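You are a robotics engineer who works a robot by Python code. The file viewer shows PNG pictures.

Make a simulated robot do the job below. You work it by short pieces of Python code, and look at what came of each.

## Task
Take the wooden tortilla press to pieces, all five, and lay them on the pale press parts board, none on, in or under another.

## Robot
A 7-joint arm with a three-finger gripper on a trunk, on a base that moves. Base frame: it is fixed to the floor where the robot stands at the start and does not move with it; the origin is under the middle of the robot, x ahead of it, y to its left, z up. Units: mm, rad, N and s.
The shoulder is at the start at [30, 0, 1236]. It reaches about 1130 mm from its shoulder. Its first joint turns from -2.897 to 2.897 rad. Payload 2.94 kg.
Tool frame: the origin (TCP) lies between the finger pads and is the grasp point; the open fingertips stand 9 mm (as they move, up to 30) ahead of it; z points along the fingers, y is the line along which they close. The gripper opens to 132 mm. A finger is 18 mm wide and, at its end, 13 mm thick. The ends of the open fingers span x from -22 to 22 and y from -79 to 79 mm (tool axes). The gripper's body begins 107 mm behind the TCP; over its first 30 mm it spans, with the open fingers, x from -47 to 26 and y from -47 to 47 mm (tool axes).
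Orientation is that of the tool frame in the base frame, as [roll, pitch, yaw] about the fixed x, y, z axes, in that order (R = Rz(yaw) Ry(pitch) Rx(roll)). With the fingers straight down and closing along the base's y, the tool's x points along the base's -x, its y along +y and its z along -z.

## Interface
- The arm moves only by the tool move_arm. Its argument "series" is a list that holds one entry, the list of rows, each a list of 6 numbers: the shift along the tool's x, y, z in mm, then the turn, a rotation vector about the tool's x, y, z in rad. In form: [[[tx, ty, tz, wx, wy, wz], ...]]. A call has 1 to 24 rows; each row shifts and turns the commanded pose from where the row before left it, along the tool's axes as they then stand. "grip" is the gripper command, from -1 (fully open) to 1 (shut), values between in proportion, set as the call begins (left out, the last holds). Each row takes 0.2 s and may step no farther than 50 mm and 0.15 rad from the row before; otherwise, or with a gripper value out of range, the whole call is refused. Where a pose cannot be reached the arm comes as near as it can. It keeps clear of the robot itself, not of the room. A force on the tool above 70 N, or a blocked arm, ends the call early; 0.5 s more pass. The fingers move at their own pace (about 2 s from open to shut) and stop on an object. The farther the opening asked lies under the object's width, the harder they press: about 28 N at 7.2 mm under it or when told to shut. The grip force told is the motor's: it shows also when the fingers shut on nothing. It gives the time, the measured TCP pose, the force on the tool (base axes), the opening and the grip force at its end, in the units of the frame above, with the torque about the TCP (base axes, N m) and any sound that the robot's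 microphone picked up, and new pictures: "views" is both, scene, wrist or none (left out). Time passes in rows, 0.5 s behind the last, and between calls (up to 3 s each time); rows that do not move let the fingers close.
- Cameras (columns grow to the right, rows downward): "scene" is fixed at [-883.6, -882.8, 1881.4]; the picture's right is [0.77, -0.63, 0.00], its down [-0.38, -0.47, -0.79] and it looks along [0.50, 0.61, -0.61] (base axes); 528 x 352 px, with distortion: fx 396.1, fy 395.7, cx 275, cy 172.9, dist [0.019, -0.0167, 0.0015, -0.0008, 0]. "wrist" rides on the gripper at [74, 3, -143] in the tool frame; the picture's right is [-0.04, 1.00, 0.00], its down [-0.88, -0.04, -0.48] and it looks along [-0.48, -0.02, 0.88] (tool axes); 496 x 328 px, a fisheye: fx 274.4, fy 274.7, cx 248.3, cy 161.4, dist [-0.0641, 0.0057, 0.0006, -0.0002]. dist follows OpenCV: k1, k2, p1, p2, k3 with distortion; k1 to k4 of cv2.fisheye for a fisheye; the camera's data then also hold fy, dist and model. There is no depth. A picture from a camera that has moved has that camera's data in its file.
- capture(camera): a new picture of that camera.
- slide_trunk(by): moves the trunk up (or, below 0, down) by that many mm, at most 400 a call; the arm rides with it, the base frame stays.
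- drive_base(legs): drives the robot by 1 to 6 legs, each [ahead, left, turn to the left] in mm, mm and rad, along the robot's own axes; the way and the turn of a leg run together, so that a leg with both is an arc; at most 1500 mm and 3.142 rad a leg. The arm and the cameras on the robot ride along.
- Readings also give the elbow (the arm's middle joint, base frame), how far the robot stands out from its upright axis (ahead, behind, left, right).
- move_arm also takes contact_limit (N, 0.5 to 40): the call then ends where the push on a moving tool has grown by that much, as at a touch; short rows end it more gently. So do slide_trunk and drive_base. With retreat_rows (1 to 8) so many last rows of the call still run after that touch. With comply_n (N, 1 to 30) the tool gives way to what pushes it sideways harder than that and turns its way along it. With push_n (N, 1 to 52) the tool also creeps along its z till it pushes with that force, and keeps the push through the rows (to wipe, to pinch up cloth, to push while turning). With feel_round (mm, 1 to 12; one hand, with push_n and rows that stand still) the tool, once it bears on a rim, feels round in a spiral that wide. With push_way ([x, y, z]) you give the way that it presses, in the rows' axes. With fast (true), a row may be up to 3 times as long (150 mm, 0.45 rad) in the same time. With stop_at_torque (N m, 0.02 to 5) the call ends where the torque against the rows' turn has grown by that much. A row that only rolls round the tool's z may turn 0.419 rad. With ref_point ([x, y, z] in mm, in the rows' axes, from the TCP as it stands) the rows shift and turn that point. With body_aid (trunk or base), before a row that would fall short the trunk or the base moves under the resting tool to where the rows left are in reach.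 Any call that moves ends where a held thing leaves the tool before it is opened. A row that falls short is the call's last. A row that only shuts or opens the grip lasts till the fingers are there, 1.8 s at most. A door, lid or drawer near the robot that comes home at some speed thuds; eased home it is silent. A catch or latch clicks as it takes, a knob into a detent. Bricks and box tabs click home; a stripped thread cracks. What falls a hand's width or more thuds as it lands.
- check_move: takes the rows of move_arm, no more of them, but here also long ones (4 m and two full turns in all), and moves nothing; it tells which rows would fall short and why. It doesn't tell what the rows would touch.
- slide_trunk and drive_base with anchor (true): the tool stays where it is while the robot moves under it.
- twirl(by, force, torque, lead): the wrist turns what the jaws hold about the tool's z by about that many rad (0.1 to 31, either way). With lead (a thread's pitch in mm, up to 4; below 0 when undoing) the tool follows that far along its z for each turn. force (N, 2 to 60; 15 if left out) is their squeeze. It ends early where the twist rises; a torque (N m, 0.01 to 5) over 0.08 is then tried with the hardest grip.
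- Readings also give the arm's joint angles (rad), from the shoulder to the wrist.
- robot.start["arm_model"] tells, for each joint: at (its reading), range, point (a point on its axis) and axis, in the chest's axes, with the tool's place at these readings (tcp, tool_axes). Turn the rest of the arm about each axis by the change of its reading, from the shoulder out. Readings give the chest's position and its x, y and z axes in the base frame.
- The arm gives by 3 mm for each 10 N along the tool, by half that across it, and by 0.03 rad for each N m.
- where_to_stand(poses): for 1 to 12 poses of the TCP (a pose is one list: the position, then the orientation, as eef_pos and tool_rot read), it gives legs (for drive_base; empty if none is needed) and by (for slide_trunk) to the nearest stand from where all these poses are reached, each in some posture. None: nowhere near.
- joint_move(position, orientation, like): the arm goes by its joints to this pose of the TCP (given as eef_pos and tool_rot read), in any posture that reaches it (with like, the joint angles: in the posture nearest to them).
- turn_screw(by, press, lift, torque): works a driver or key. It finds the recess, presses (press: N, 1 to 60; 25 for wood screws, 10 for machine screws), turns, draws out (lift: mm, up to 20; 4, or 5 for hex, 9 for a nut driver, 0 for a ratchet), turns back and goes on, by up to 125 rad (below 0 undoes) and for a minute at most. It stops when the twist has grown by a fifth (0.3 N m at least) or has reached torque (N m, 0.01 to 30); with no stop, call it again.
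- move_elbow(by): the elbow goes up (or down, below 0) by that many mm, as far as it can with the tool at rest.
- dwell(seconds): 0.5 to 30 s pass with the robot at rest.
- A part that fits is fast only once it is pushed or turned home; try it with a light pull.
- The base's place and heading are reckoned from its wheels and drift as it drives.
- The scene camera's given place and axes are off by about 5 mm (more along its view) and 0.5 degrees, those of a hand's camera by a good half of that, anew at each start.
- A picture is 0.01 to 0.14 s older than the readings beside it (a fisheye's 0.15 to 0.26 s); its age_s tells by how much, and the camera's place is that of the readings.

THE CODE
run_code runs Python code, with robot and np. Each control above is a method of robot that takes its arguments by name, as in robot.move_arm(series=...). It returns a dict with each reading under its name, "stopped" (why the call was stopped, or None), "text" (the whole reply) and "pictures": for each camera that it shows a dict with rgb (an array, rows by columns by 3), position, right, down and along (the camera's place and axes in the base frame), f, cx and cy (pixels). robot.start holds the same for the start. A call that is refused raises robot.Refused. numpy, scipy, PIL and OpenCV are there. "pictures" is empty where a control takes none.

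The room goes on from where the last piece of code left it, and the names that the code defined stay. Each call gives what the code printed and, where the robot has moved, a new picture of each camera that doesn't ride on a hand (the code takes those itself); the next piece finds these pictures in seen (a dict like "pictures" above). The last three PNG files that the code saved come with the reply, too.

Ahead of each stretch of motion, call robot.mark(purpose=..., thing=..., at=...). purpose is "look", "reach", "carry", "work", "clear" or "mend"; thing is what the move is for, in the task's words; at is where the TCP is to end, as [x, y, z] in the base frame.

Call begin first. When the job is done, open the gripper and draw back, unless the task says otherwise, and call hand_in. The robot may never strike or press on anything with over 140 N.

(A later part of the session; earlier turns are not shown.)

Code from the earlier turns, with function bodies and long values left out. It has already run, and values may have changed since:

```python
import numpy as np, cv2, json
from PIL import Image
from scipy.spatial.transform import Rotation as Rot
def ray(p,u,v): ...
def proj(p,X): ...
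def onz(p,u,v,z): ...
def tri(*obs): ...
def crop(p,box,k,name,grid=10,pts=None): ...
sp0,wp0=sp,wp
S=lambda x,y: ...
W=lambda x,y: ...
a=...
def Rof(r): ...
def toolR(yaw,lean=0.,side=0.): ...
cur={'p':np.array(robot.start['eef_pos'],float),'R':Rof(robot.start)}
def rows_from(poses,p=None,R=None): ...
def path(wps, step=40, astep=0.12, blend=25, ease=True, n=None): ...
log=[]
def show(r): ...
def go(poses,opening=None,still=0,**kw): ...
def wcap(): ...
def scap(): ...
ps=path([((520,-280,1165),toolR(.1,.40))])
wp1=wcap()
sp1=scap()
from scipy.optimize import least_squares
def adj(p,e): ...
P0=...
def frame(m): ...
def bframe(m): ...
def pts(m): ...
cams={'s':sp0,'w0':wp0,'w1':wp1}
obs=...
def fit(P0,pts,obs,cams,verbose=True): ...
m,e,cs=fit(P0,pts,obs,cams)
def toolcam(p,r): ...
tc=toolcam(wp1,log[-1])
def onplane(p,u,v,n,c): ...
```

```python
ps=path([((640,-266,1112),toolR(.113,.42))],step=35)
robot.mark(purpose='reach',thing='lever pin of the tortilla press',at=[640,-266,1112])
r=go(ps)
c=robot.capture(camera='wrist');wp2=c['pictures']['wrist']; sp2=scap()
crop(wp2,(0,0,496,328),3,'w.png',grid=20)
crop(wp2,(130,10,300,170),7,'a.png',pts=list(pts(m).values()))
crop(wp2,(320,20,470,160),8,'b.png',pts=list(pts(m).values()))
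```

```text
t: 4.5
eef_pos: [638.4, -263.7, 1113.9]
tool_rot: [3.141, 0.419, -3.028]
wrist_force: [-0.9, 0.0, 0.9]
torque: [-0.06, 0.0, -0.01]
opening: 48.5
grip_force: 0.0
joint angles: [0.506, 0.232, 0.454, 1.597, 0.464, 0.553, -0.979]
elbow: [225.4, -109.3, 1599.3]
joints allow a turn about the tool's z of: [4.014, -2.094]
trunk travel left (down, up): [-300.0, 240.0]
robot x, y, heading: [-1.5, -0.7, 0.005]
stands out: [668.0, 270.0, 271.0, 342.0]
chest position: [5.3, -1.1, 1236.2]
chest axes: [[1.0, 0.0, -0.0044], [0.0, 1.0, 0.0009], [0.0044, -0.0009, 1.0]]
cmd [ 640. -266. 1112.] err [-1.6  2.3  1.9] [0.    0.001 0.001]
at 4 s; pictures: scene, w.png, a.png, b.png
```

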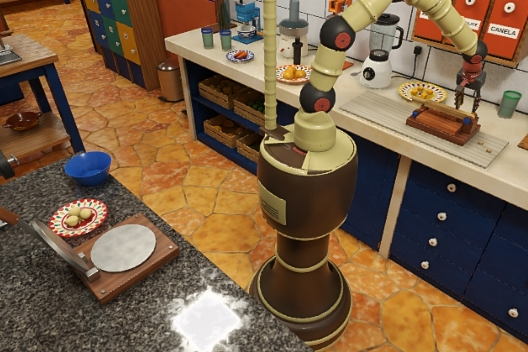

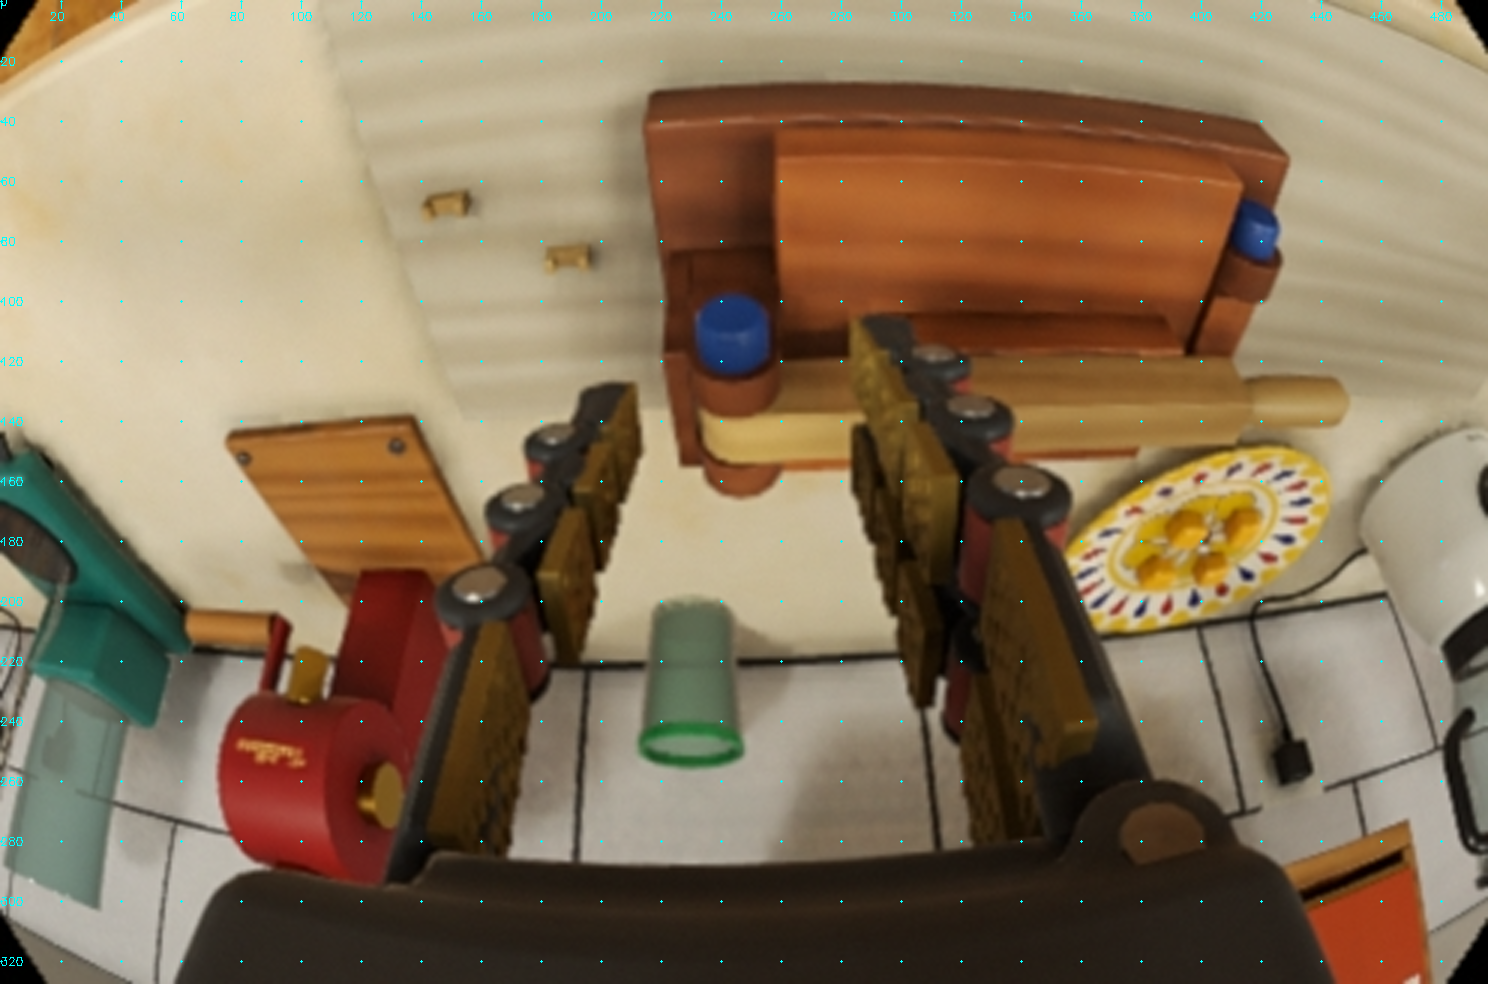

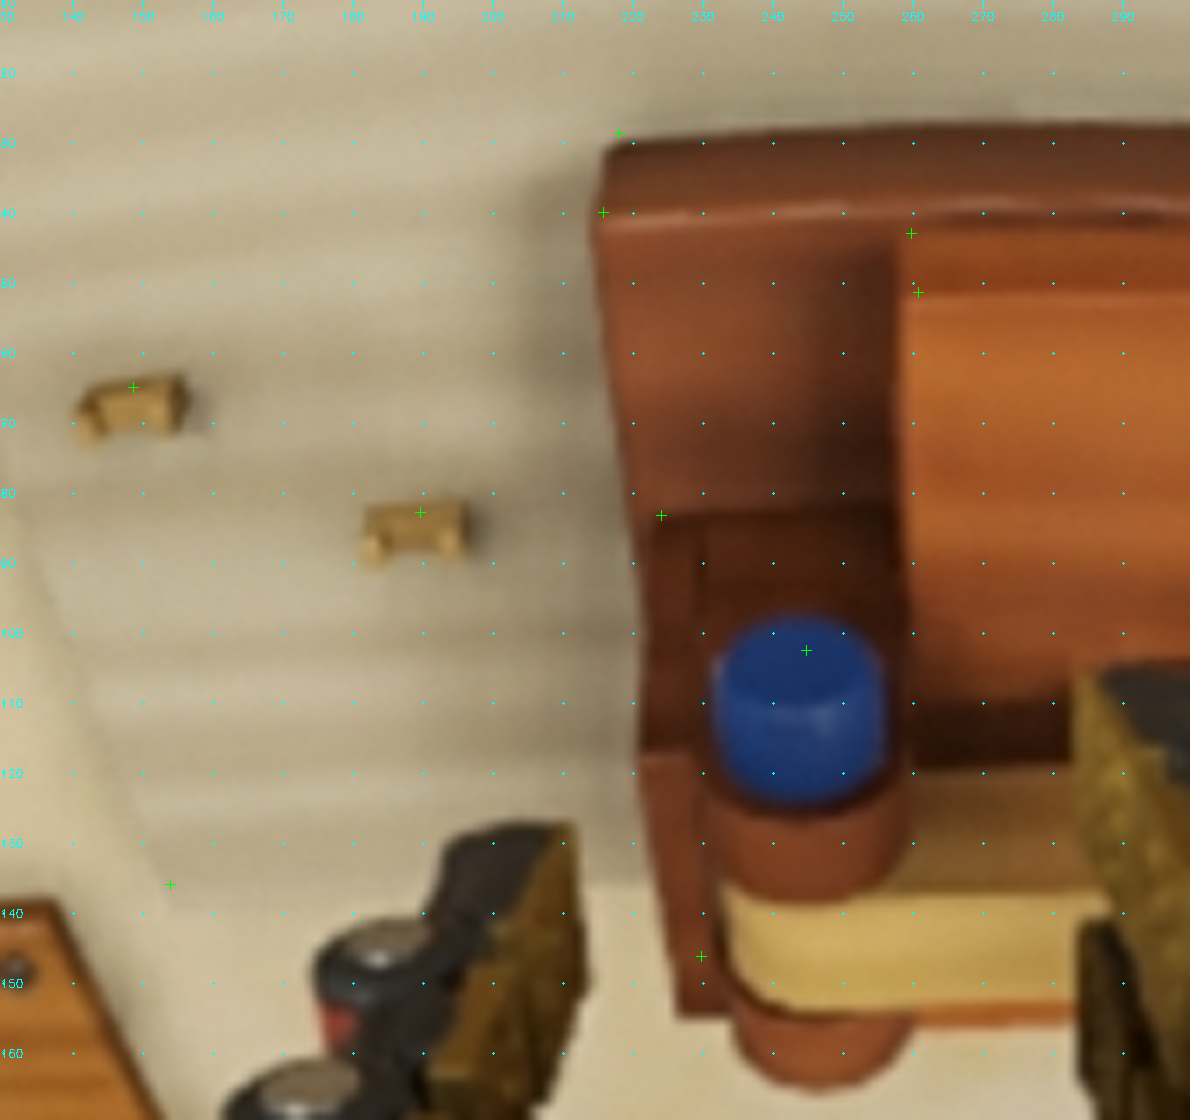

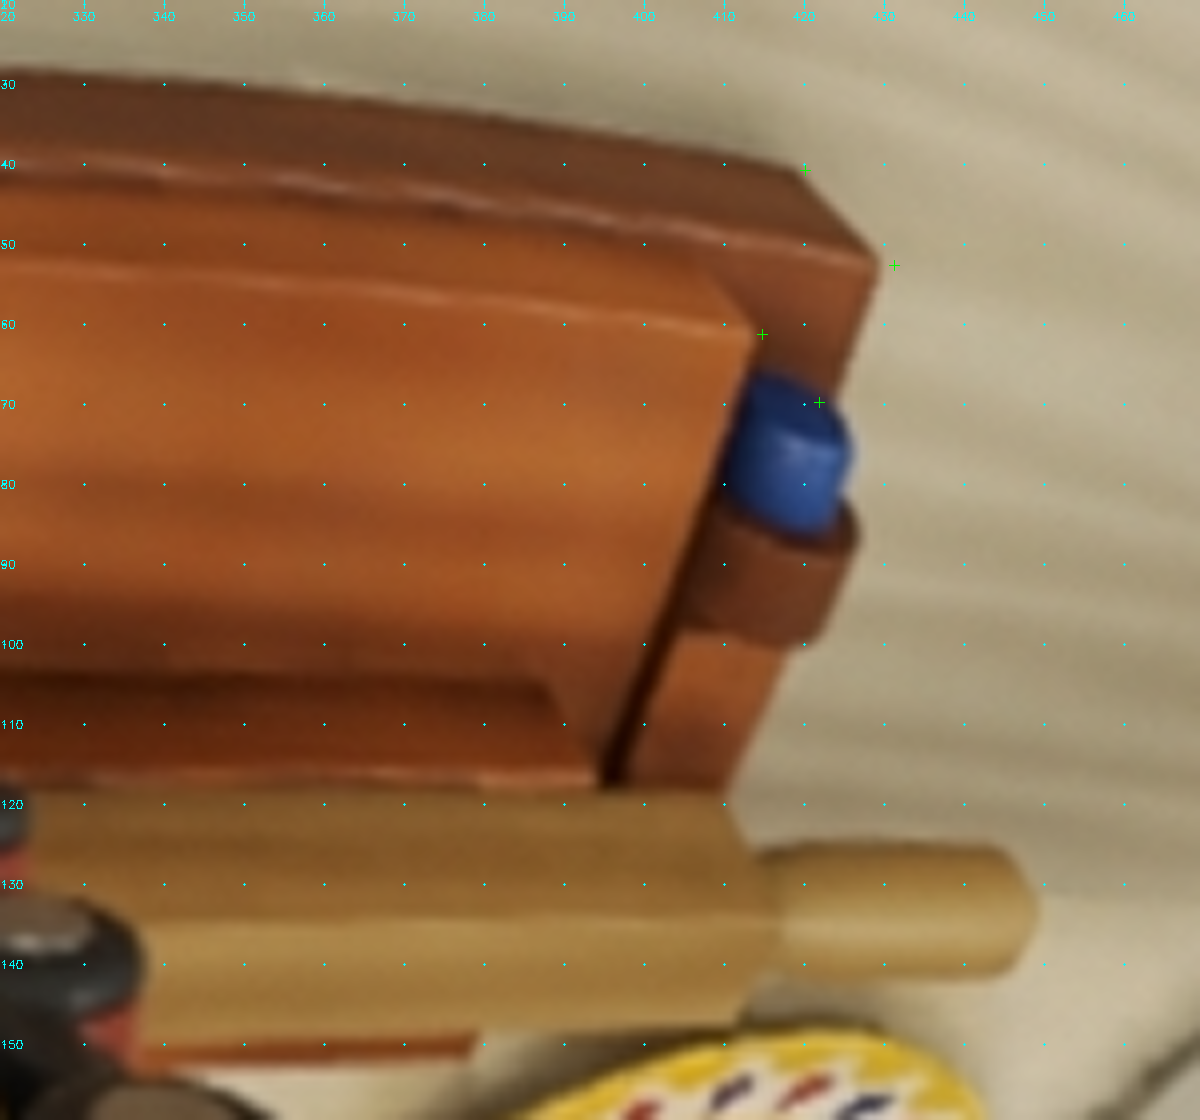

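```python
P1=dict(m); P1.update(hl=20,hr=12,cr=15,cu2=78,cu3=102,cu4=120,lvu0=79,lvu1=101,lvz0=998,lvz1=1026,lvv1=255,lvv2=325,lvr=11,lvs=0,
  ribu0=78,ribu1=102,ribv0=85,ribv1=220,ribz=996,hcu=38,hcu2=62,hcr=15,pu1=171,postz=985)
def circ(F,u,v,z,r,a0=0,a1=360): return np.array([F(u,v+r*np.cos(a),z+r*np.sin(a)) for a in np.radians(np.linspace(a0,a1,25))])
def seg(a,b,n=12): return np.linspace(a,b,n)
def curves(m):
    F=frame(m);B=bframe(m);C={}
    C['lf']=circ(F,m['lu'],m['lv'],m['lz'],m['hr']);C['lb']=circ(F,m['lu']+m['hl'],m['lv'],m['lz'],m['hr'],0,180)
    C['ls0']=seg(F(m['lu'],m['lv']-m['hr'],m['lz']),F(m['lu']+m['hl'],m['lv']-m['hr'],m['lz']),3)
    C['ls1']=seg(F(m['lu'],m['lv']+m['hr'],m['lz']),F(m['lu']+m['hl'],m['lv']+m['hr'],m['lz']),3)
    for k in('cu','cu2','cu3','cu4'): C[k]=circ(F,m[k],m['lv'],m['lz'],m['cr'],0,180)
    C['hf']=circ(F,m['hu'],m['hv'],m['hz'],m['hr']);C['hb']=circ(F,m['hu']+m['hl'],m['hv'],m['hz'],m['hr'],-40,180)
    for k in('hcu','hcu2'): C[k]=circ(F,m[k],m['hv'],m['hz'],m['hcr'],-30,180)
    sl=m['lvs']*(m['lvv1']-m['lv'])/100
    C['ltf']=seg(F(m['lvu0'],m['lv'],m['lvz1']),F(m['lvu0'],m['lvv1'],m['lvz1']+sl))
    C['ltr']=seg(F(m['lvu1'],m['lv'],m['lvz1']),F(m['lvu1'],m['lvv1'],m['lvz1']+sl))
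    C['lbf']=seg(F(m['lvu0'],m['lv'],m['lvz0']),F(m['lvu0'],m['lvv1'],m['lvz0']+sl))
    C['bfb']=seg(F(0,0,m['zb']),F(0,m['L'],m['zb']));C['bft']=seg(F(0,0,m['zt']),F(0,m['L'],m['zt']))
    C['brs']=seg(F(0,0,m['zt']),F(m['D'],0,m['zt']));C['bls']=seg(F(0,m['L'],m['zt']),F(m['D'],m['L'],m['zt']))
    C['pft']=seg(F(m['pu'],m['pv0'],m['pz']),F(m['pu'],m['pv1'],m['pz']))
    C['pls']=seg(F(m['pu'],m['pv1'],m['pz']),F(m['pu1'],m['pv1'],m['pz']))
    C['prs']=seg(F(m['pu'],m['pv0'],m['pz']),F(m['pu1'],m['pv0'],m['pz']))
    C['pbk']=seg(F(m['pu1'],m['pv0'],m['pz']),F(m['pu1'],m['pv1'],m['pz']))
    C['rbb']=seg(F(m['ribu0'],m['ribv0'],m['pz']),F(m['ribu0'],m['ribv1'],m['pz']))
    C['rbt']=seg(F(m['ribu0'],m['ribv0'],m['ribz']),F(m['ribu0'],m['ribv1'],m['ribz']))
    C['bdf']=seg(B(0,0,m['zb']),B(0,m['BL'],m['zb']),30);C['bdb']=seg(B(m['BD'],0,m['zb']),B(m['BD'],m['BL'],m['zb']),30)
    C['bdr']=seg(B(0,0,m['zb']),B(m['BD'],0,m['zb']));C['bdl']=seg(B(0,m['BL'],m['zb']),B(m['BD'],m['BL'],m['zb']))
    return C
def pts2(m):
    X=pts(m);F=frame(m);sl=m['lvs']*(m['lvv1']-m['lv'])/100
    X.update(ribl0=F(m['ribu0'],m['ribv1'],m['pz']),ribl1=F(m['ribu0'],m['ribv1'],m['ribz']),ribr0=F(m['ribu0'],m['ribv0'],m['pz']),
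      lvend0=F(m['lvu0'],m['lvv1'],m['lvz0']+sl),lvend1=F(m['lvu0'],m['lvv1'],m['lvz1']+sl),lvend2=F(m['lvu1'],m['lvv1'],m['lvz1']+sl),
      lvtip=F((m['lvu0']+m['lvu1'])/2,m['lvv2'],(m['lvz0']+m['lvz1'])/2+m['lvs']*(m['lvv2']-m['lv'])/100),post0=F(m['cu'],m['cv0'],m['postz']),post1=F(m['cu4'],m['cv0'],m['postz']))
    return X
def sdist(poly,q):
    a=poly[:-1];d=poly[1:]-a;t=np.clip(((q-a)*d).sum(1)/((d*d).sum(1)+1e-9),0,1);e=q-(a+t[:,None]*d);n=np.linalg.norm(e,axis=1);i=n.argmin()
    return n[i]*np.sign(d[i,0]*e[i,1]-d[i,1]*e[i,0])
def fit2(P0,pts,curves,obs,cobs,cams,extra=None,e0=None):
    keys=list(P0); wn=[k for k in cams if k[0]=='w']
    def un(x):
        m=dict(zip(keys,x)); e=x[len(keys):]
        cs={k:(adj(c,e[:6]) if k[0]=='s' else adj(adj(c,e[6:12]),e[12+6*wn.index(k):18+6*wn.index(k)])) for k,c in cams.items()}
        return m,e,cs
    sig=np.r_[[5,5,8],[.008]*3,[2.5]*3,[.004]*3,([.5]*3+[.0015]*3)*len(wn)]
    def res(x):
        m,e,cs=un(x);X=pts(m);C=curves(m);pc={}
        rc=[]
        for o in cobs:
            if o[:2] not in pc: pc[o[:2]]=proj(cs[o[1]],C[o[0]])
            rc.append(sdist(pc[o[:2]],np.array(o[2:4]))/.4)
        return np.r_[np.concatenate([(proj(cs[o[1]],X[o[0]])[0]-o[2:4])/(o[4] if len(o)>4 else .6) for o in obs]),rc,e/sig,(x[:len(keys)]-np.array(list(P0.values())))/30,extra(m) if extra else []]
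    x0=np.r_[list(P0.values()),np.zeros(len(sig))]
    if e0 is not None: x0[len(keys):len(keys)+len(e0)]=e0
    o=least_squares(res,x0,loss='soft_l1',x_scale='jac',max_nfev=40); m,e,cs=un(o.x)
    sd=np.sqrt(np.diag(np.linalg.inv(o.jac.T@o.jac)))
    print(' '.join(f'{k}={m[k]:.{3 if "yaw" in k else 1}f}({sd[i]:.{3 if "yaw" in k else 1}f})' for i,k in enumerate(keys)));print(np.round(e[:12],4).tolist())
    rr=o.fun[:2*len(obs)].reshape(-1,2); print([(ob[0],ob[1],r.round(1).tolist()) for ob,r in zip(obs,rr) if np.abs(r).max()>1.8])
    print([(ob,round(r,1)) for ob,r in zip(cobs,o.fun[2*len(obs):]) if abs(r)>1.8])
    return m,e,cs
cams['w2']=wp2
obs2=[o for o in obs if not(o[0]=='brt' and o[1]=='w0') and o[0] not in('lp','hp')]+[('lp','s',465.5,121),('hp','s',414,114.2),
('frb','w2',216.3,30.3),('frt','w2',214.3,42.5),('flb','w2',419,40.7),('flt','w2',429.3,52),('prt','w2',259,53.3),('prb','w2',257.5,43.7),('plt','w2',414,61.3),
('ch','w2',222.5,83.3),('r1','w2',148.3,67.5),('r2','w2',188.8,85),('bfr','w2',154.5,139.3,1.),
('ribl0','w2',387.5,104.5),('ribl1','w2',394.5,116.5),('ribl0','w1',359,140.5),('ribl1','w1',363,150),('ribr0','w0',327,249,1.),('ribr0','s',456,120.7,1.),
('lvend0','w2',410,118.5),('lvend1','w2',417.3,134.3),('lvend2','w2',412,147.3),('lvend0','w1',377,150),('lvend1','w1',380.3,163),('lvtip','w2',446,133.5,1.5),('lvtip','w1',407.5,159,1.5),('lvtip','s',411.3,97.7,1.),
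('post0','w2',221,117.5),('post1','w2',226.3,155),('post0','w1',235.5,155),('post1','w1',238.5,179.7),('post1','w0',296.7,278.7)]
cobs=[('lf','w2',243.5,97.3),('lf','w2',244,110.5),('lf','w2',235,100),('lf','w2',252,100),('lb','w2',244,124.3),('lb','w2',235.5,121),('lb','w2',253,121),('ls0','w2',231.3,110),('ls1','w2',256,112),
('cu','w2',244,126.5),('cu2','w2',245,138.5),('cu2','w2',236,136),('cu2','w2',255,134.7),('cu4','w2',246.5,165),('cu4','w2',236,160),('cu4','w2',257,160),('cu3','w2',246,154.5),
('lf','w1',251,142.3),('lf','w1',251,152.7),('lb','w1',251,162),('ls0','w1',242.7,151),('ls1','w1',259.7,153),('cu2','w1',252,170.3),('cu4','w1',253,187),('cu4','w1',245.5,183),('cu4','w1',260.5,183),
('lf','w0',307.3,251),('lb','w0',307,264.7),('ls0','w0',301.4,258),('ls1','w0',313.3,258),('cu2','w0',307,270.5),('cu4','w0',307,282.3),
('ltf','w2',270,137),('ltr','w2',270,153),('lbf','w2',270,119.3),('ltf','w2',370,134.5),('ltr','w2',370,148.7),('lbf','w2',370,118.3),
('ltf','w1',272,169),('ltr','w1',272,179),('lbf','w1',272,154.7),('ltf','w1',365,163.3),('ltr','w1',365,173),('lbf','w1',365,150.5),
('ltf','w0',340,265.5),('ltr','w0',340,272),('lbf','w0',340,255.2),('ltf','w0',375,257),('lbf','w0',375,246.7),
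('hf','w2',416,66),('hf','w2',423,70),('hf','w2',420,75),('hf','w2',415,73),('hb','w2',420,86.3),('hb','w2',413,84.5),('hb','w2',424,83.5),
('hf','w1',383,109),('hf','w1',388.5,112.5),('hf','w1',385,116.5),('hb','w1',384.5,125.5),('hb','w1',380,124),('hb','w1',388.5,122.5),
('hcu','w2',421,88.7),('hcu','w2',426.7,86),('hcu2','w2',418,100.7),('hcu2','w2',408,98.7),('hcu2','w1',383,135.3),('hcu2','w1',374,134.2),('hcu','w1',391,123.5),
('bfb','w2',280,27.3),('bfb','w2',360,30.3),('bfb','w1',280,84.3),('bfb','w1',340,83.8),('bfb','w0',330,207),
('pft','w2',290,51.7),('pft','w2',360,55.3),('pls','w2',408,80),('pls','w2',398,107),('pls','w1',372,127),('prs','w2',258.5,80),('prs','w1',261.5,130),('pbk','w2',275,156),('pbk','w2',365,152.5),
('brs','w2',217.5,65),('brs','w1',232,118),('bls','w2',425.5,63),('bls','w1',391.5,104),('rbb','w2',350,104),('rbb','w1',345,140),('rbb','w0',355,243),('rbt','w2',360,116),
('bdb','w2',195,136.3),('bdb','w1',225,160.8)]
ex=lambda m:[(m['cu']+m['cu4']-m['D'])/1,(m['lvu0']+m['lvu1']-m['D'])/1,(m['pu']+m['pu1']-m['D'])/1,(m['lvz0']+m['lvz1']-2*m['lz'])/2,(m['ribu0']+m['ribu1']-m['D'])/1,(m['cu2']+m['cu3']-m['D'])/1]
m,e,cs=fit2(P1,pts2,curves,obs2,cobs,cams,ex,e0=e[:12])
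def overlay(p,box,k,name,C):
    x0,y0,x1,y1=box
    im=cv2.resize(p['rgb'][y0:y1,x0:x1],None,fx=k,fy=k,interpolation=cv2.INTER_CUBIC).copy()
    for c in C:
        q=(proj(p,c)-[x0,y0]+.5)*k; cv2.polylines(im,[(q*16).astype(np.int32)],False,(0,255,0),1,cv2.LINE_AA,4)
    Image.fromarray(im).save(name)
overlay(cs['w2'],(200,15,460,175),6,'a.png',curves(m).values())
overlay(cs['s'],(395,85,505,160),12,'b.png',curves(m).values())
print(pts2(m)['lp'],pts2(m)['hp'])
```

```text
ox=650.9(3.5) oy=-296.1(3.1) yaw=0.108(0.005) zb=912.0(3.7) zt=944.1(3.5) L=274.0(1.7) D=181.6(2.2) pu=6.0(0.7) pv0=46.8(0.5) pv1=234.8(1.6) pz=966.7(3.4) lu=42.7(1.1) lv=28.8(0.5) lz=1006.7(3.3) hu=22.4(1.6) hv=252.5(2.2) hz=961.6(3.8) bx=588.6(3.6) by=-432.8(3.5) byaw=0.107(0.005) BD=259.3(2.1) BL=733.1(4.8) r1u=117.2(2.2) r1v=32.3(1.4) r2u=154.1(2.5) r2v=82.7(1.3) rz=914.6(4.1) cu=59.5(0.9) cv0=3.8(0.6) hl=15.9(0.6) hr=12.0(0.3) cr=14.3(0.6) cu2=77.2(1.1) cu3=103.9(1.4) cu4=122.6(1.5) lvu0=77.9(1.1) lvu1=103.5(1.3) lvz0=992.8(3.3) lvz1=1020.4(3.2) lvv1=241.6(1.9) lvv2=310.0(3.0) lvr=11.0(30.0) lvs=0.1(0.4) ribu0=78.3(1.2) ribu1=103.3(1.9) ribv0=80.8(2.4) ribv1=216.9(1.6) ribz=989.5(3.5) hcu=38.1(1.8) hcu2=59.3(2.1) hcr=17.1(0.8) pu1=175.9(1.8) postz=1004.9(3.3)
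[0.5489, 2.1311, -3.8806, -0.0044, 0.0025, 0.012, 0.9663, 1.6918, -0.7627, 0.0063, -0.0053, 0.0092]
[('prt', 'w1', [-0.0, 1.9]), ('bnr', 's', [0.6, -1.9]), ('bfr', 's', [-0.0, -2.4]), ('frt', 'w2', [-0.0, -1.9]), ('ribl0', 'w1', [0.4, -1.9])]
[(('lf', 'w2', 244, 110.5), np.float64(4.7)), (('lb', 'w2', 235.5, 121), np.float64(2.2)), (('lf', 'w1', 251, 152.7), np.float64(3.8)), (('ltf', 'w0', 340, 265.5), np.float64(2.4)), (('hf', 'w1', 385, 116.5), np.float64(3.9)), (('hcu2', 'w1', 383, 135.3), np.float64(2.0)), (('bfb', 'w2', 360, 30.3), np.float64(-2.3))]
[ 690.25948086 -262.86559831 1006.7327062 ] [645.97746677 -42.65422707 961.60812617]
at 4 s; pictures: a.png, b.png
```

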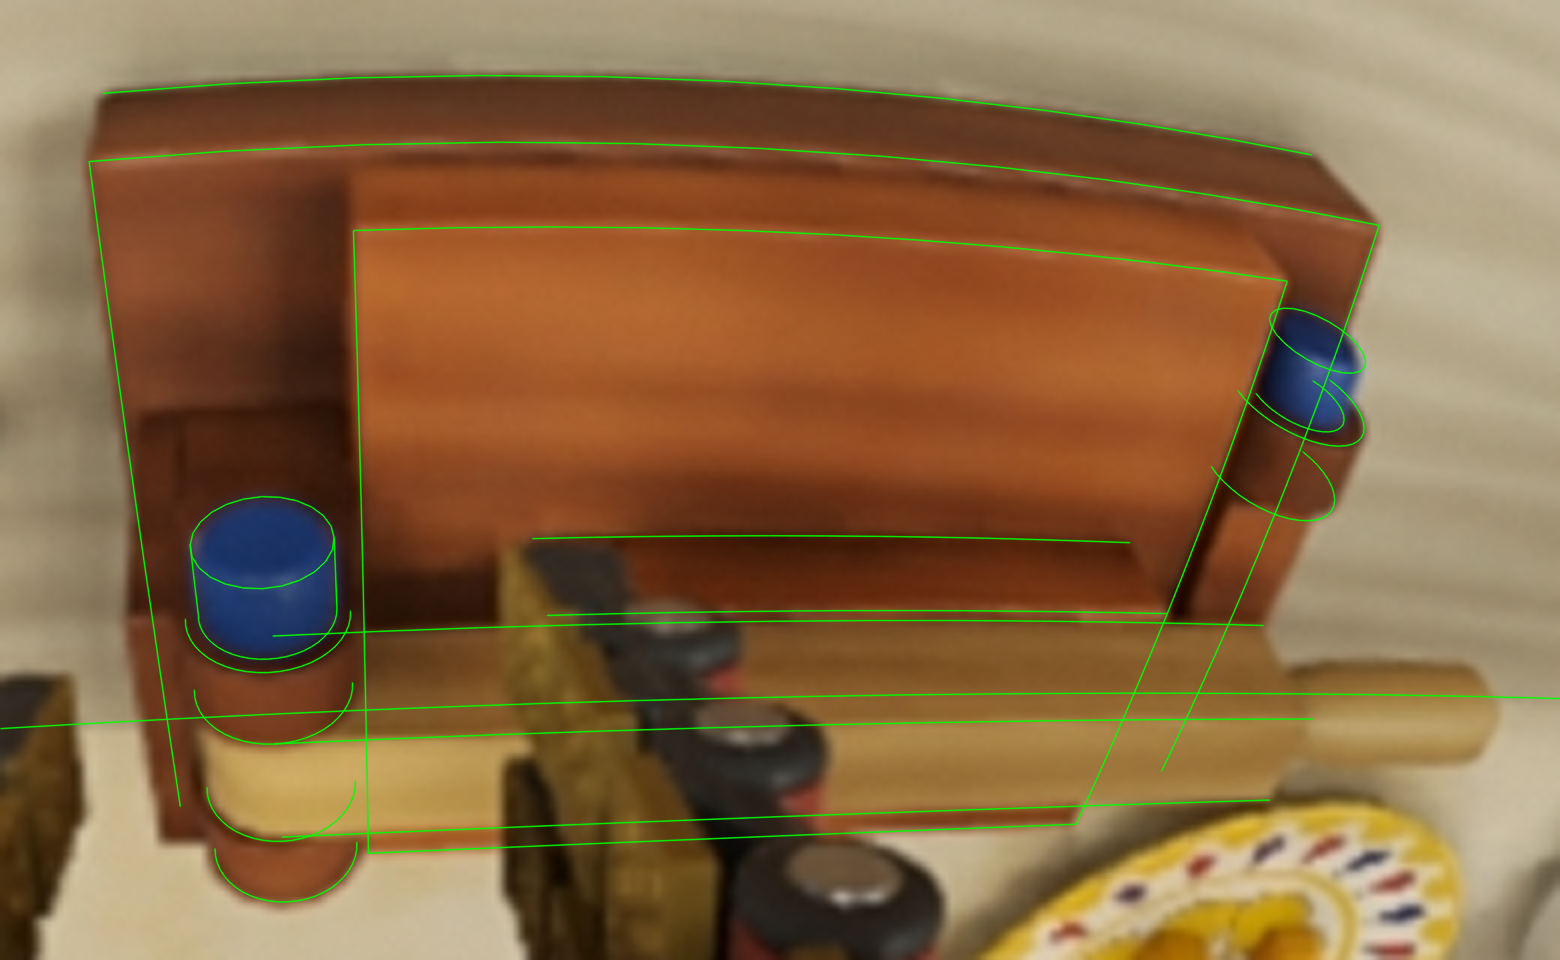

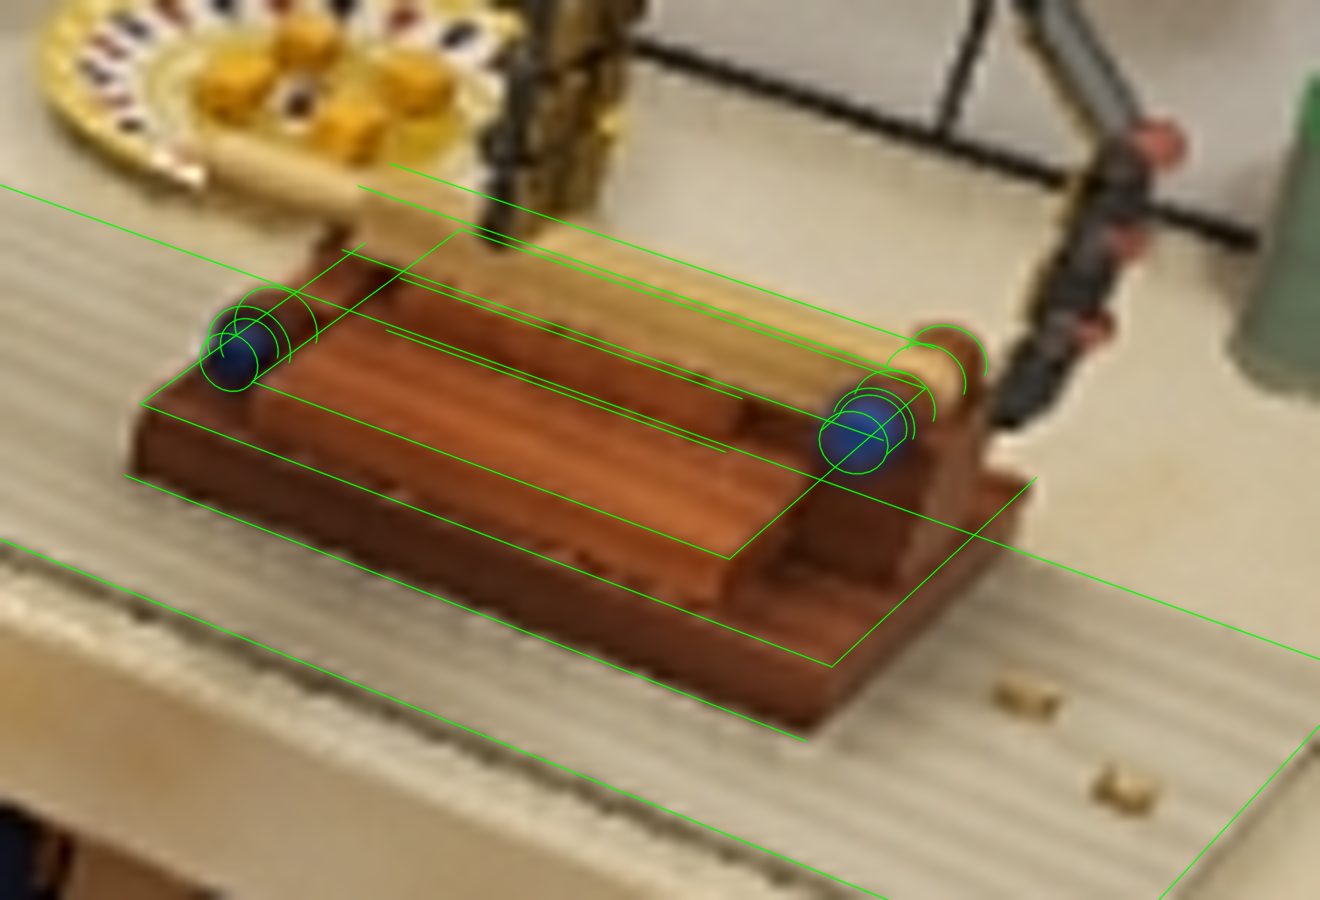

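```python
def enh(p,g=.6):
    q=dict(p);q['rgb']=(255*(p['rgb']/255.)**g).astype(np.uint8);return q
crop(enh(wp0),(95,130,175,230),10,'a.png',grid=5)
crop(enh(wp0),(335,105,415,230),9,'b.png',grid=5)
crop(enh(wp2),(165,95,330,205),9,'c.png',grid=5)
```

```text
at 4 s; pictures: a.png, b.png, c.png
```

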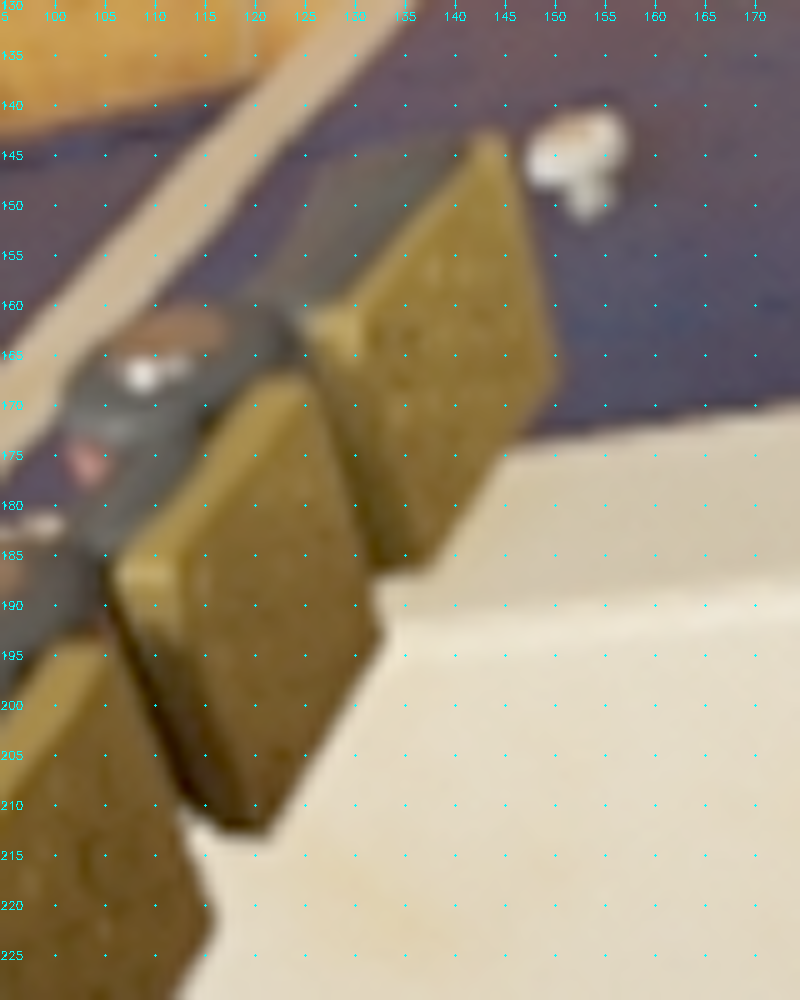

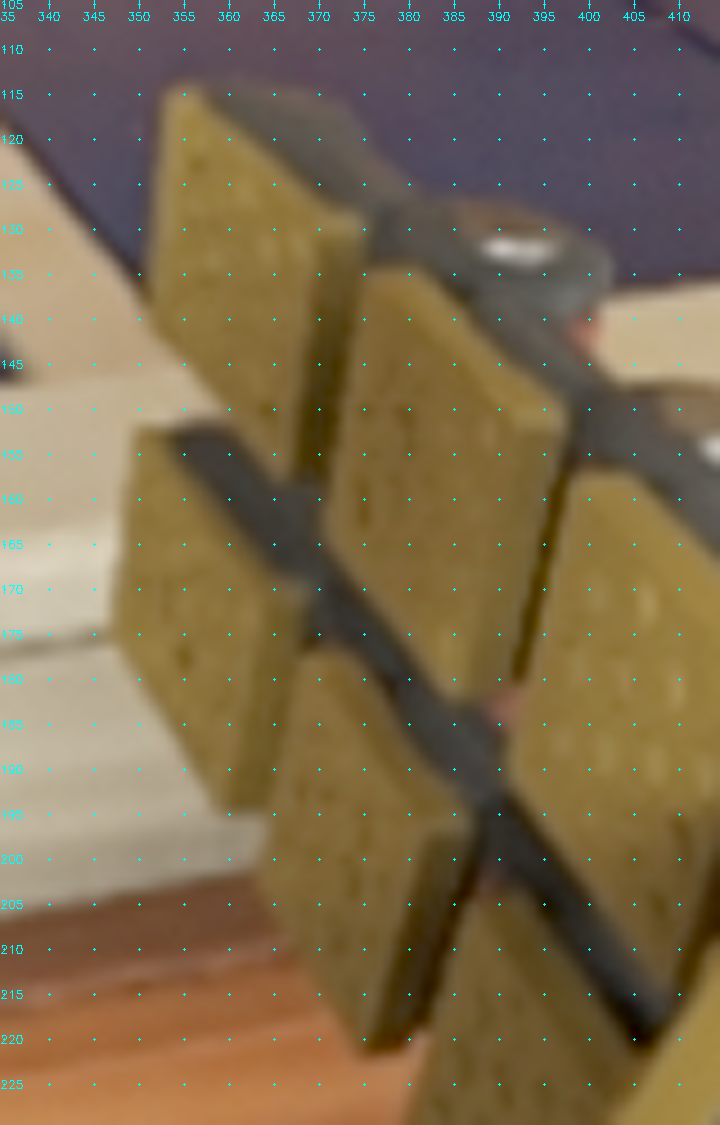

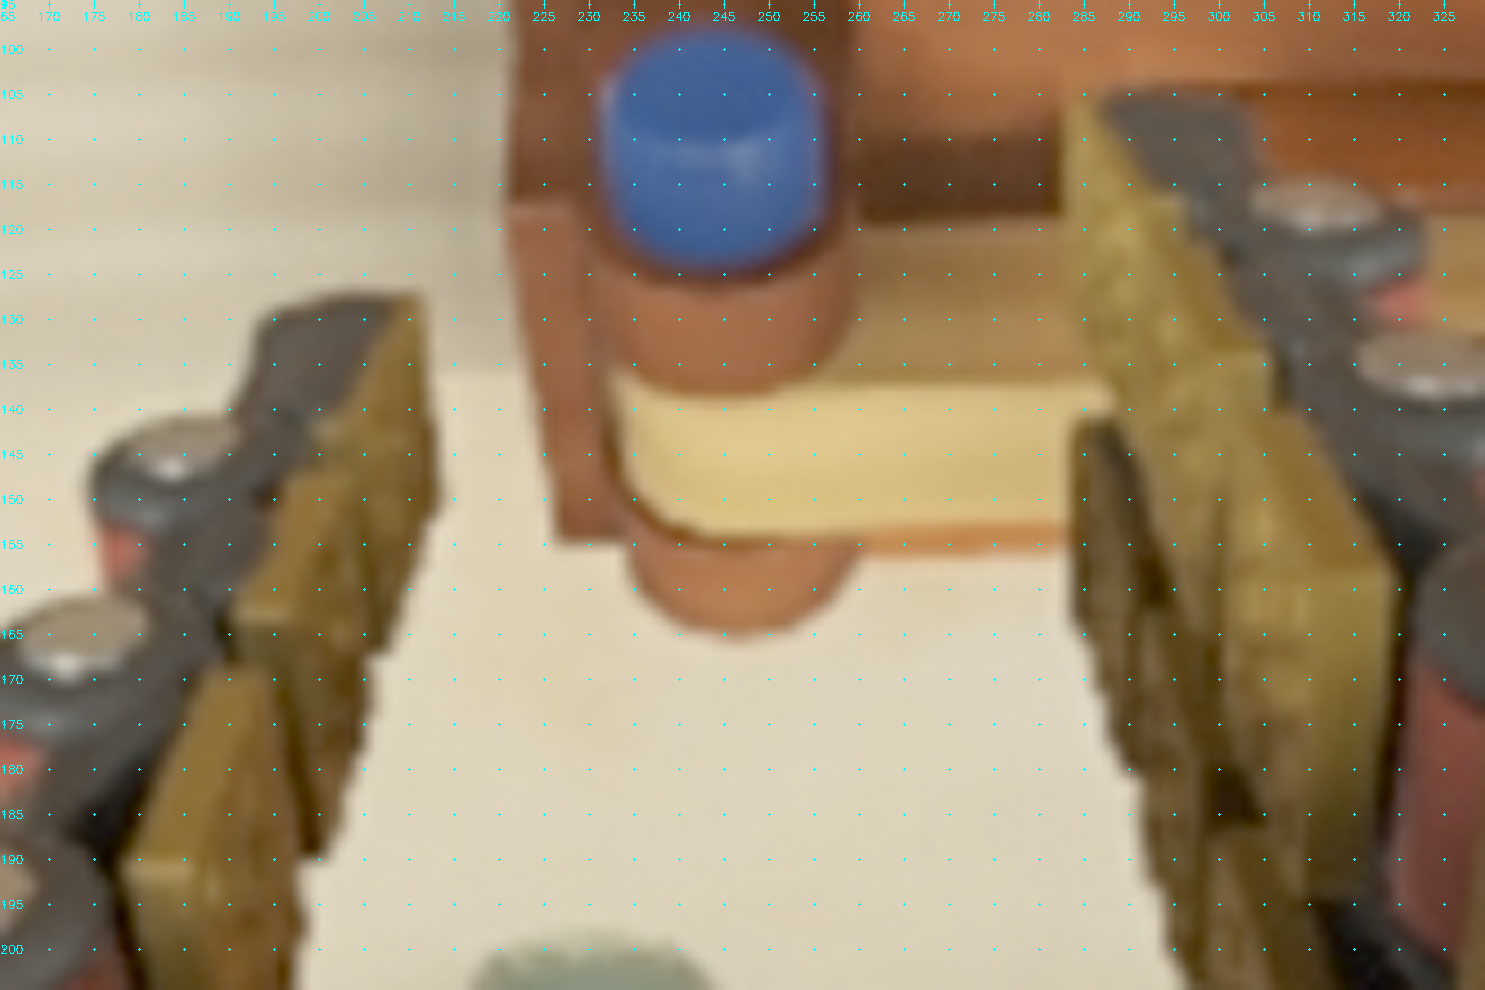

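```python
cams['wt']=toolcam(wp2,c)
P2=dict(m);P2.update(z0=9,z1=29,pw=9,pc=13,yo=0)
def pts3(m):
    X=pts2(m)
    for t,h,z in(('o',66+m['yo'],m['z0']),('n',24.25+m['yo'],m['z1'])):
        for i,x in enumerate([m['pw'],-m['pw']]): X[f'{t}s{i}']=np.array([x,-h,z])
        for i,x in enumerate([m['pc']+m['pw'],m['pc']-m['pw'],-m['pc']+m['pw'],-m['pc']-m['pw']]): X[f'{t}d{i}']=np.array([x,h,z])
    return X
fo=[('os0','wt',144.7,142.5),('os1','wt',150.7,167.3),('od0','wt',352.6,114.7),('od1','wt',350.6,139),('od2','wt',349.5,152),('od3','wt',346.8,175),
('ns0','wt',211.6,127.2),('ns1','wt',213.6,150.5),('nd0','wt',282.8,106.2),('nd1','wt',283,129),('nd2','wt',283.5,142),('nd3','wt',283.6,163)]
obs3=obs2+fo
cobs3=[o for o in cobs if o not in[('lf','w2',244,110.5),('lf','w1',251,152.7),('hf','w1',385,116.5),('hf','w2',420,75),('hf','w2',415,73)]]
ex3=lambda m:ex(m)+[(m['z0']-8.5)/.7,(m['pw']-8.8)/.4,(m['pc']-13)/.3,m['yo']/.5,(m['z1']-29)/1.5,(m['cu']-m['lu']-m['hl']-.5)/1]
m,e,cs=fit2(P2,pts3,curves,obs3,cobs3,cams,ex3,e0=e[:12])
F=frame(m);print(pts2(m)['lp'],pts2(m)['hp'], cs['wt']['position'])
a=np.radians(62);Rl=toolR(m['yaw'],a)
def tcp_for(P,R,x0,zt=29.,y0=0.): return np.array(P)-R@np.array([x0,y0,zt])
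G=tcp_for(F(m['cu']-6,m['lv'],m['lz']),Rl,4); U=F(1,0,0)-F(0,0,0); V=F(0,1,0)-F(0,0,0); Z=np.array([0,0,1.])
B=bframe(m)
Rp=toolR(m['yaw'],a,-.22)
print(G,Rp.round(2))
seq=[(G-40*U+10*Z,Rl),(G,Rl),(G-85*U,Rl),(tcp_for(B(115,83,960),Rp,4),Rp),(tcp_for(B(115,83,926),Rp,4),Rp)]
print(robot.check_move(series=[rows_from(seq)])['text'])
```

```text
Traceback (most recent call last):
  File "code9", line 2, in <module>
    cams['wt']=toolcam(wp2,c)
               ~~~~~~~^^^^^^^
  File "code5", line 52, in toolcam
    R=Rof(r);q=dict(p);q['position']=R.T@(np.array(p['position'])-r['eef_pos'])
  File "code3", line 2, in Rof
    def Rof(r): return Rot.from_euler('xyz',r['tool_rot']).as_matrix()
                                            ~^^^^^^^^^^^^
KeyError: 'tool_rot'
at 4 s; pictures: none, as the robot has not moved
```

```python
for p_,r_ in((wp0,robot.start),(wp1,log[0]),(wp2,log[1])):
    t_=toolcam(p_,r_);print(t_['position'].round(2),t_['right'].round(4),t_['along'].round(4))
cams['wt']=toolcam(wp2,log[1])
P2=dict(m);P2.update(z0=9,z1=29,pw=9,pc=13,yo=0)
def pts3(m):
    X=pts2(m)
    for t,h,z in(('o',66+m['yo'],m['z0']),('n',24.25+m['yo'],m['z1'])):
        for i,x in enumerate([m['pw'],-m['pw']]): X[f'{t}s{i}']=np.array([x,-h,z])
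        for i,x in enumerate([m['pc']+m['pw'],m['pc']-m['pw'],-m['pc']+m['pw'],-m['pc']-m['pw']]): X[f'{t}d{i}']=np.array([x,h,z])
    return X
fo=[('os0','wt',144.7,142.5),('os1','wt',150.7,167.3),('od0','wt',352.6,114.7),('od1','wt',350.6,139),('od2','wt',349.5,152),('od3','wt',346.8,175),
('ns0','wt',211.6,127.2),('ns1','wt',213.6,150.5),('nd0','wt',282.8,106.2),('nd1','wt',283,129),('nd2','wt',283.5,142),('nd3','wt',283.6,163)]
obs3=obs2+fo
cobs3=[o for o in cobs if o not in[('lf','w2',244,110.5),('lf','w1',251,152.7),('hf','w1',385,116.5),('hf','w2',420,75),('hf','w2',415,73)]]
ex3=lambda m:ex(m)+[(m['z0']-8.5)/.7,(m['pw']-8.8)/.4,(m['pc']-13)/.3,m['yo']/.5,(m['z1']-29)/1.5,(m['cu']-m['lu']-m['hl']-.5)/1]
m,e,cs=fit2(P2,pts3,curves,obs3,cobs3,cams,ex3,e0=e[:12])
F=frame(m);print(pts2(m)['lp'],pts2(m)['hp'], cs['wt']['position'])
a=np.radians(62);Rl=toolR(m['yaw'],a)
def tcp_for(P,R,x0,zt=29.,y0=0.): return np.array(P)-R@np.array([x0,y0,zt])
G=tcp_for(F(m['cu']-6,m['lv'],m['lz']),Rl,4); U=F(1,0,0)-F(0,0,0); V=F(0,1,0)-F(0,0,0); Z=np.array([0,0,1.])
B=bframe(m)
Rp=toolR(m['yaw'],a,.22)
print(G,Rp.round(2))
seq=[(G-40*U+10*Z,Rl),(G,Rl),(G-85*U,Rl),(tcp_for(B(115,83,960),Rp,4),Rp),(tcp_for(B(115,83,926),Rp,4),Rp)]
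print(robot.check_move(series=[rows_from(seq)])['text'])
```

```text
[  73.8     5.69 -144.39] [-4.190e-02  9.991e-01 -5.000e-04] [-0.4746 -0.0194  0.8801]
[  73.92    5.03 -144.9 ] [-0.0447  0.999   0.0028] [-0.4743 -0.0237  0.88  ]
[  72.99    4.27 -143.18] [-0.0433  0.999   0.0044] [-0.4756 -0.0245  0.8793]
ox=650.2(1.9) oy=-296.4(1.1) yaw=0.107(0.004) zb=910.7(2.3) zt=942.8(2.1) L=274.0(1.7) D=181.8(2.2) pu=6.0(0.7) pv0=46.8(0.5) pv1=234.9(1.6) pz=965.4(2.1) lu=43.8(1.0) lv=28.8(0.4) lz=1005.3(1.9) hu=22.7(1.6) hv=251.8(2.0) hz=961.0(2.6) bx=587.7(2.0) by=-433.3(1.8) byaw=0.106(0.004) BD=259.7(2.0) BL=733.5(4.6) r1u=117.6(2.2) r1v=32.3(1.4) r2u=154.6(2.5) r2v=82.7(1.3) rz=913.0(2.9) cu=59.5(0.9) cv0=3.8(0.5) hl=14.7(0.6) hr=12.5(0.2) cr=14.5(0.6) cu2=77.2(1.1) cu3=104.1(1.3) cu4=122.8(1.4) lvu0=78.0(1.1) lvu1=103.7(1.3) lvz0=991.5(2.0) lvz1=1019.0(1.8) lvv1=241.8(1.9) lvv2=310.1(3.0) lvr=11.0(30.0) lvs=0.1(0.4) ribu0=78.4(1.2) ribu1=103.4(1.8) ribv0=80.8(2.4) ribv1=217.0(1.5) ribz=988.2(2.2) hcu=37.5(1.7) hcu2=58.6(2.0) hcr=17.3(0.7) pu1=176.1(1.8) postz=1003.7(2.0) z0=8.5(0.6) z1=28.8(0.9) pw=8.5(0.2) pc=13.0(0.2) yo=0.1(0.3)
[0.3725, 2.2303, -4.2481, -0.0047, 0.0023, 0.013, 0.927, 0.0988, -0.6847, 0.0059, -0.0062, 0.0099]
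[('prt', 'w1', [0.0, 2.0]), ('bnr', 's', [0.6, -1.9]), ('bfr', 's', [0.0, -2.4]), ('frt', 'w2', [-0.1, -2.0]), ('ribl0', 'w1', [0.5, -1.9]), ('os0', 'wt', [0.4, 2.0])]
[(('lb', 'w2', 235.5, 121), np.float64(2.6)), (('ltf', 'w0', 340, 265.5), np.float64(2.5)), (('hcu2', 'w1', 383, 135.3), np.float64(2.0)), (('bfb', 'w2', 360, 30.3), np.float64(-2.2))]
[ 690.62803703 -263.02423872 1005.29131247] [645.88366502 -43.62284457 961.04142635] [  73.24169437    5.21292852 -143.79923185]
[ 676.72071858 -264.51752796 1022.43777816] [[-0.49 -0.1   0.87]
 [ 0.14  0.97  0.2 ]
 [-0.86  0.22 -0.46]]
every row is in reach
at 4 s; pictures: scene
```

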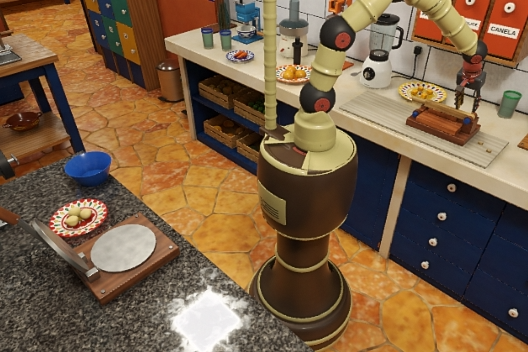

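```python
pre=G-24*U
ps=path([(pre+np.array([-8,0,30]),toolR(m['yaw'],a-.12)),(pre,Rl)],step=25,astep=.11,blend=15)
robot.mark(purpose='reach',thing='lever pin of the tortilla press',at=pre.round().tolist())
r=go(ps,opening=38,still=1)
wp3=wcap(); r3=r; cmd3=(cur['p'].copy(),cur['R'].copy())
overlay(adj(wp3,e[6:12]),(0,0,496,328),3,'w.png',curves(m).values())
crop(enh(wp3,.8),(190,60,330,190),9,'a.png',grid=5)
crop(enh(wp3,.8),(380,60,496,190),9,'b.png',grid=5)
```

```text
t: 6.8
eef_pos: [649.5, -266.0, 1021.6]
tool_rot: [-3.133, 1.081, -3.027]
wrist_force: [0.0, 0.3, -0.8]
torque: [0.0, -0.05, -0.03]
opening: 38.1
grip_force: 0.0
joint angles: [0.648, -0.051, 1.375, 1.23, 1.998, 0.726, -2.539]
elbow: [200.6, -129.2, 1473.2]
joints allow a turn about the tool's z of: [5.76, -0.524]
trunk travel left (down, up): [-300.0, 240.0]
robot x, y, heading: [-1.5, -0.7, 0.005]
stands out: [685.0, 270.0, 270.0, 355.0]
chest position: [4.6, -0.9, 1234.6]
chest axes: [[1.0, 0.0, -0.0035], [0.0, 1.0, 0.001], [0.0035, -0.001, 1.0]]
cmd [ 652.9 -267.1 1022.4] err [-3.4  1.1 -0.8] [-0.004  0.001  0.   ]
at 7 s; pictures: scene, w.png, a.png, b.png
```

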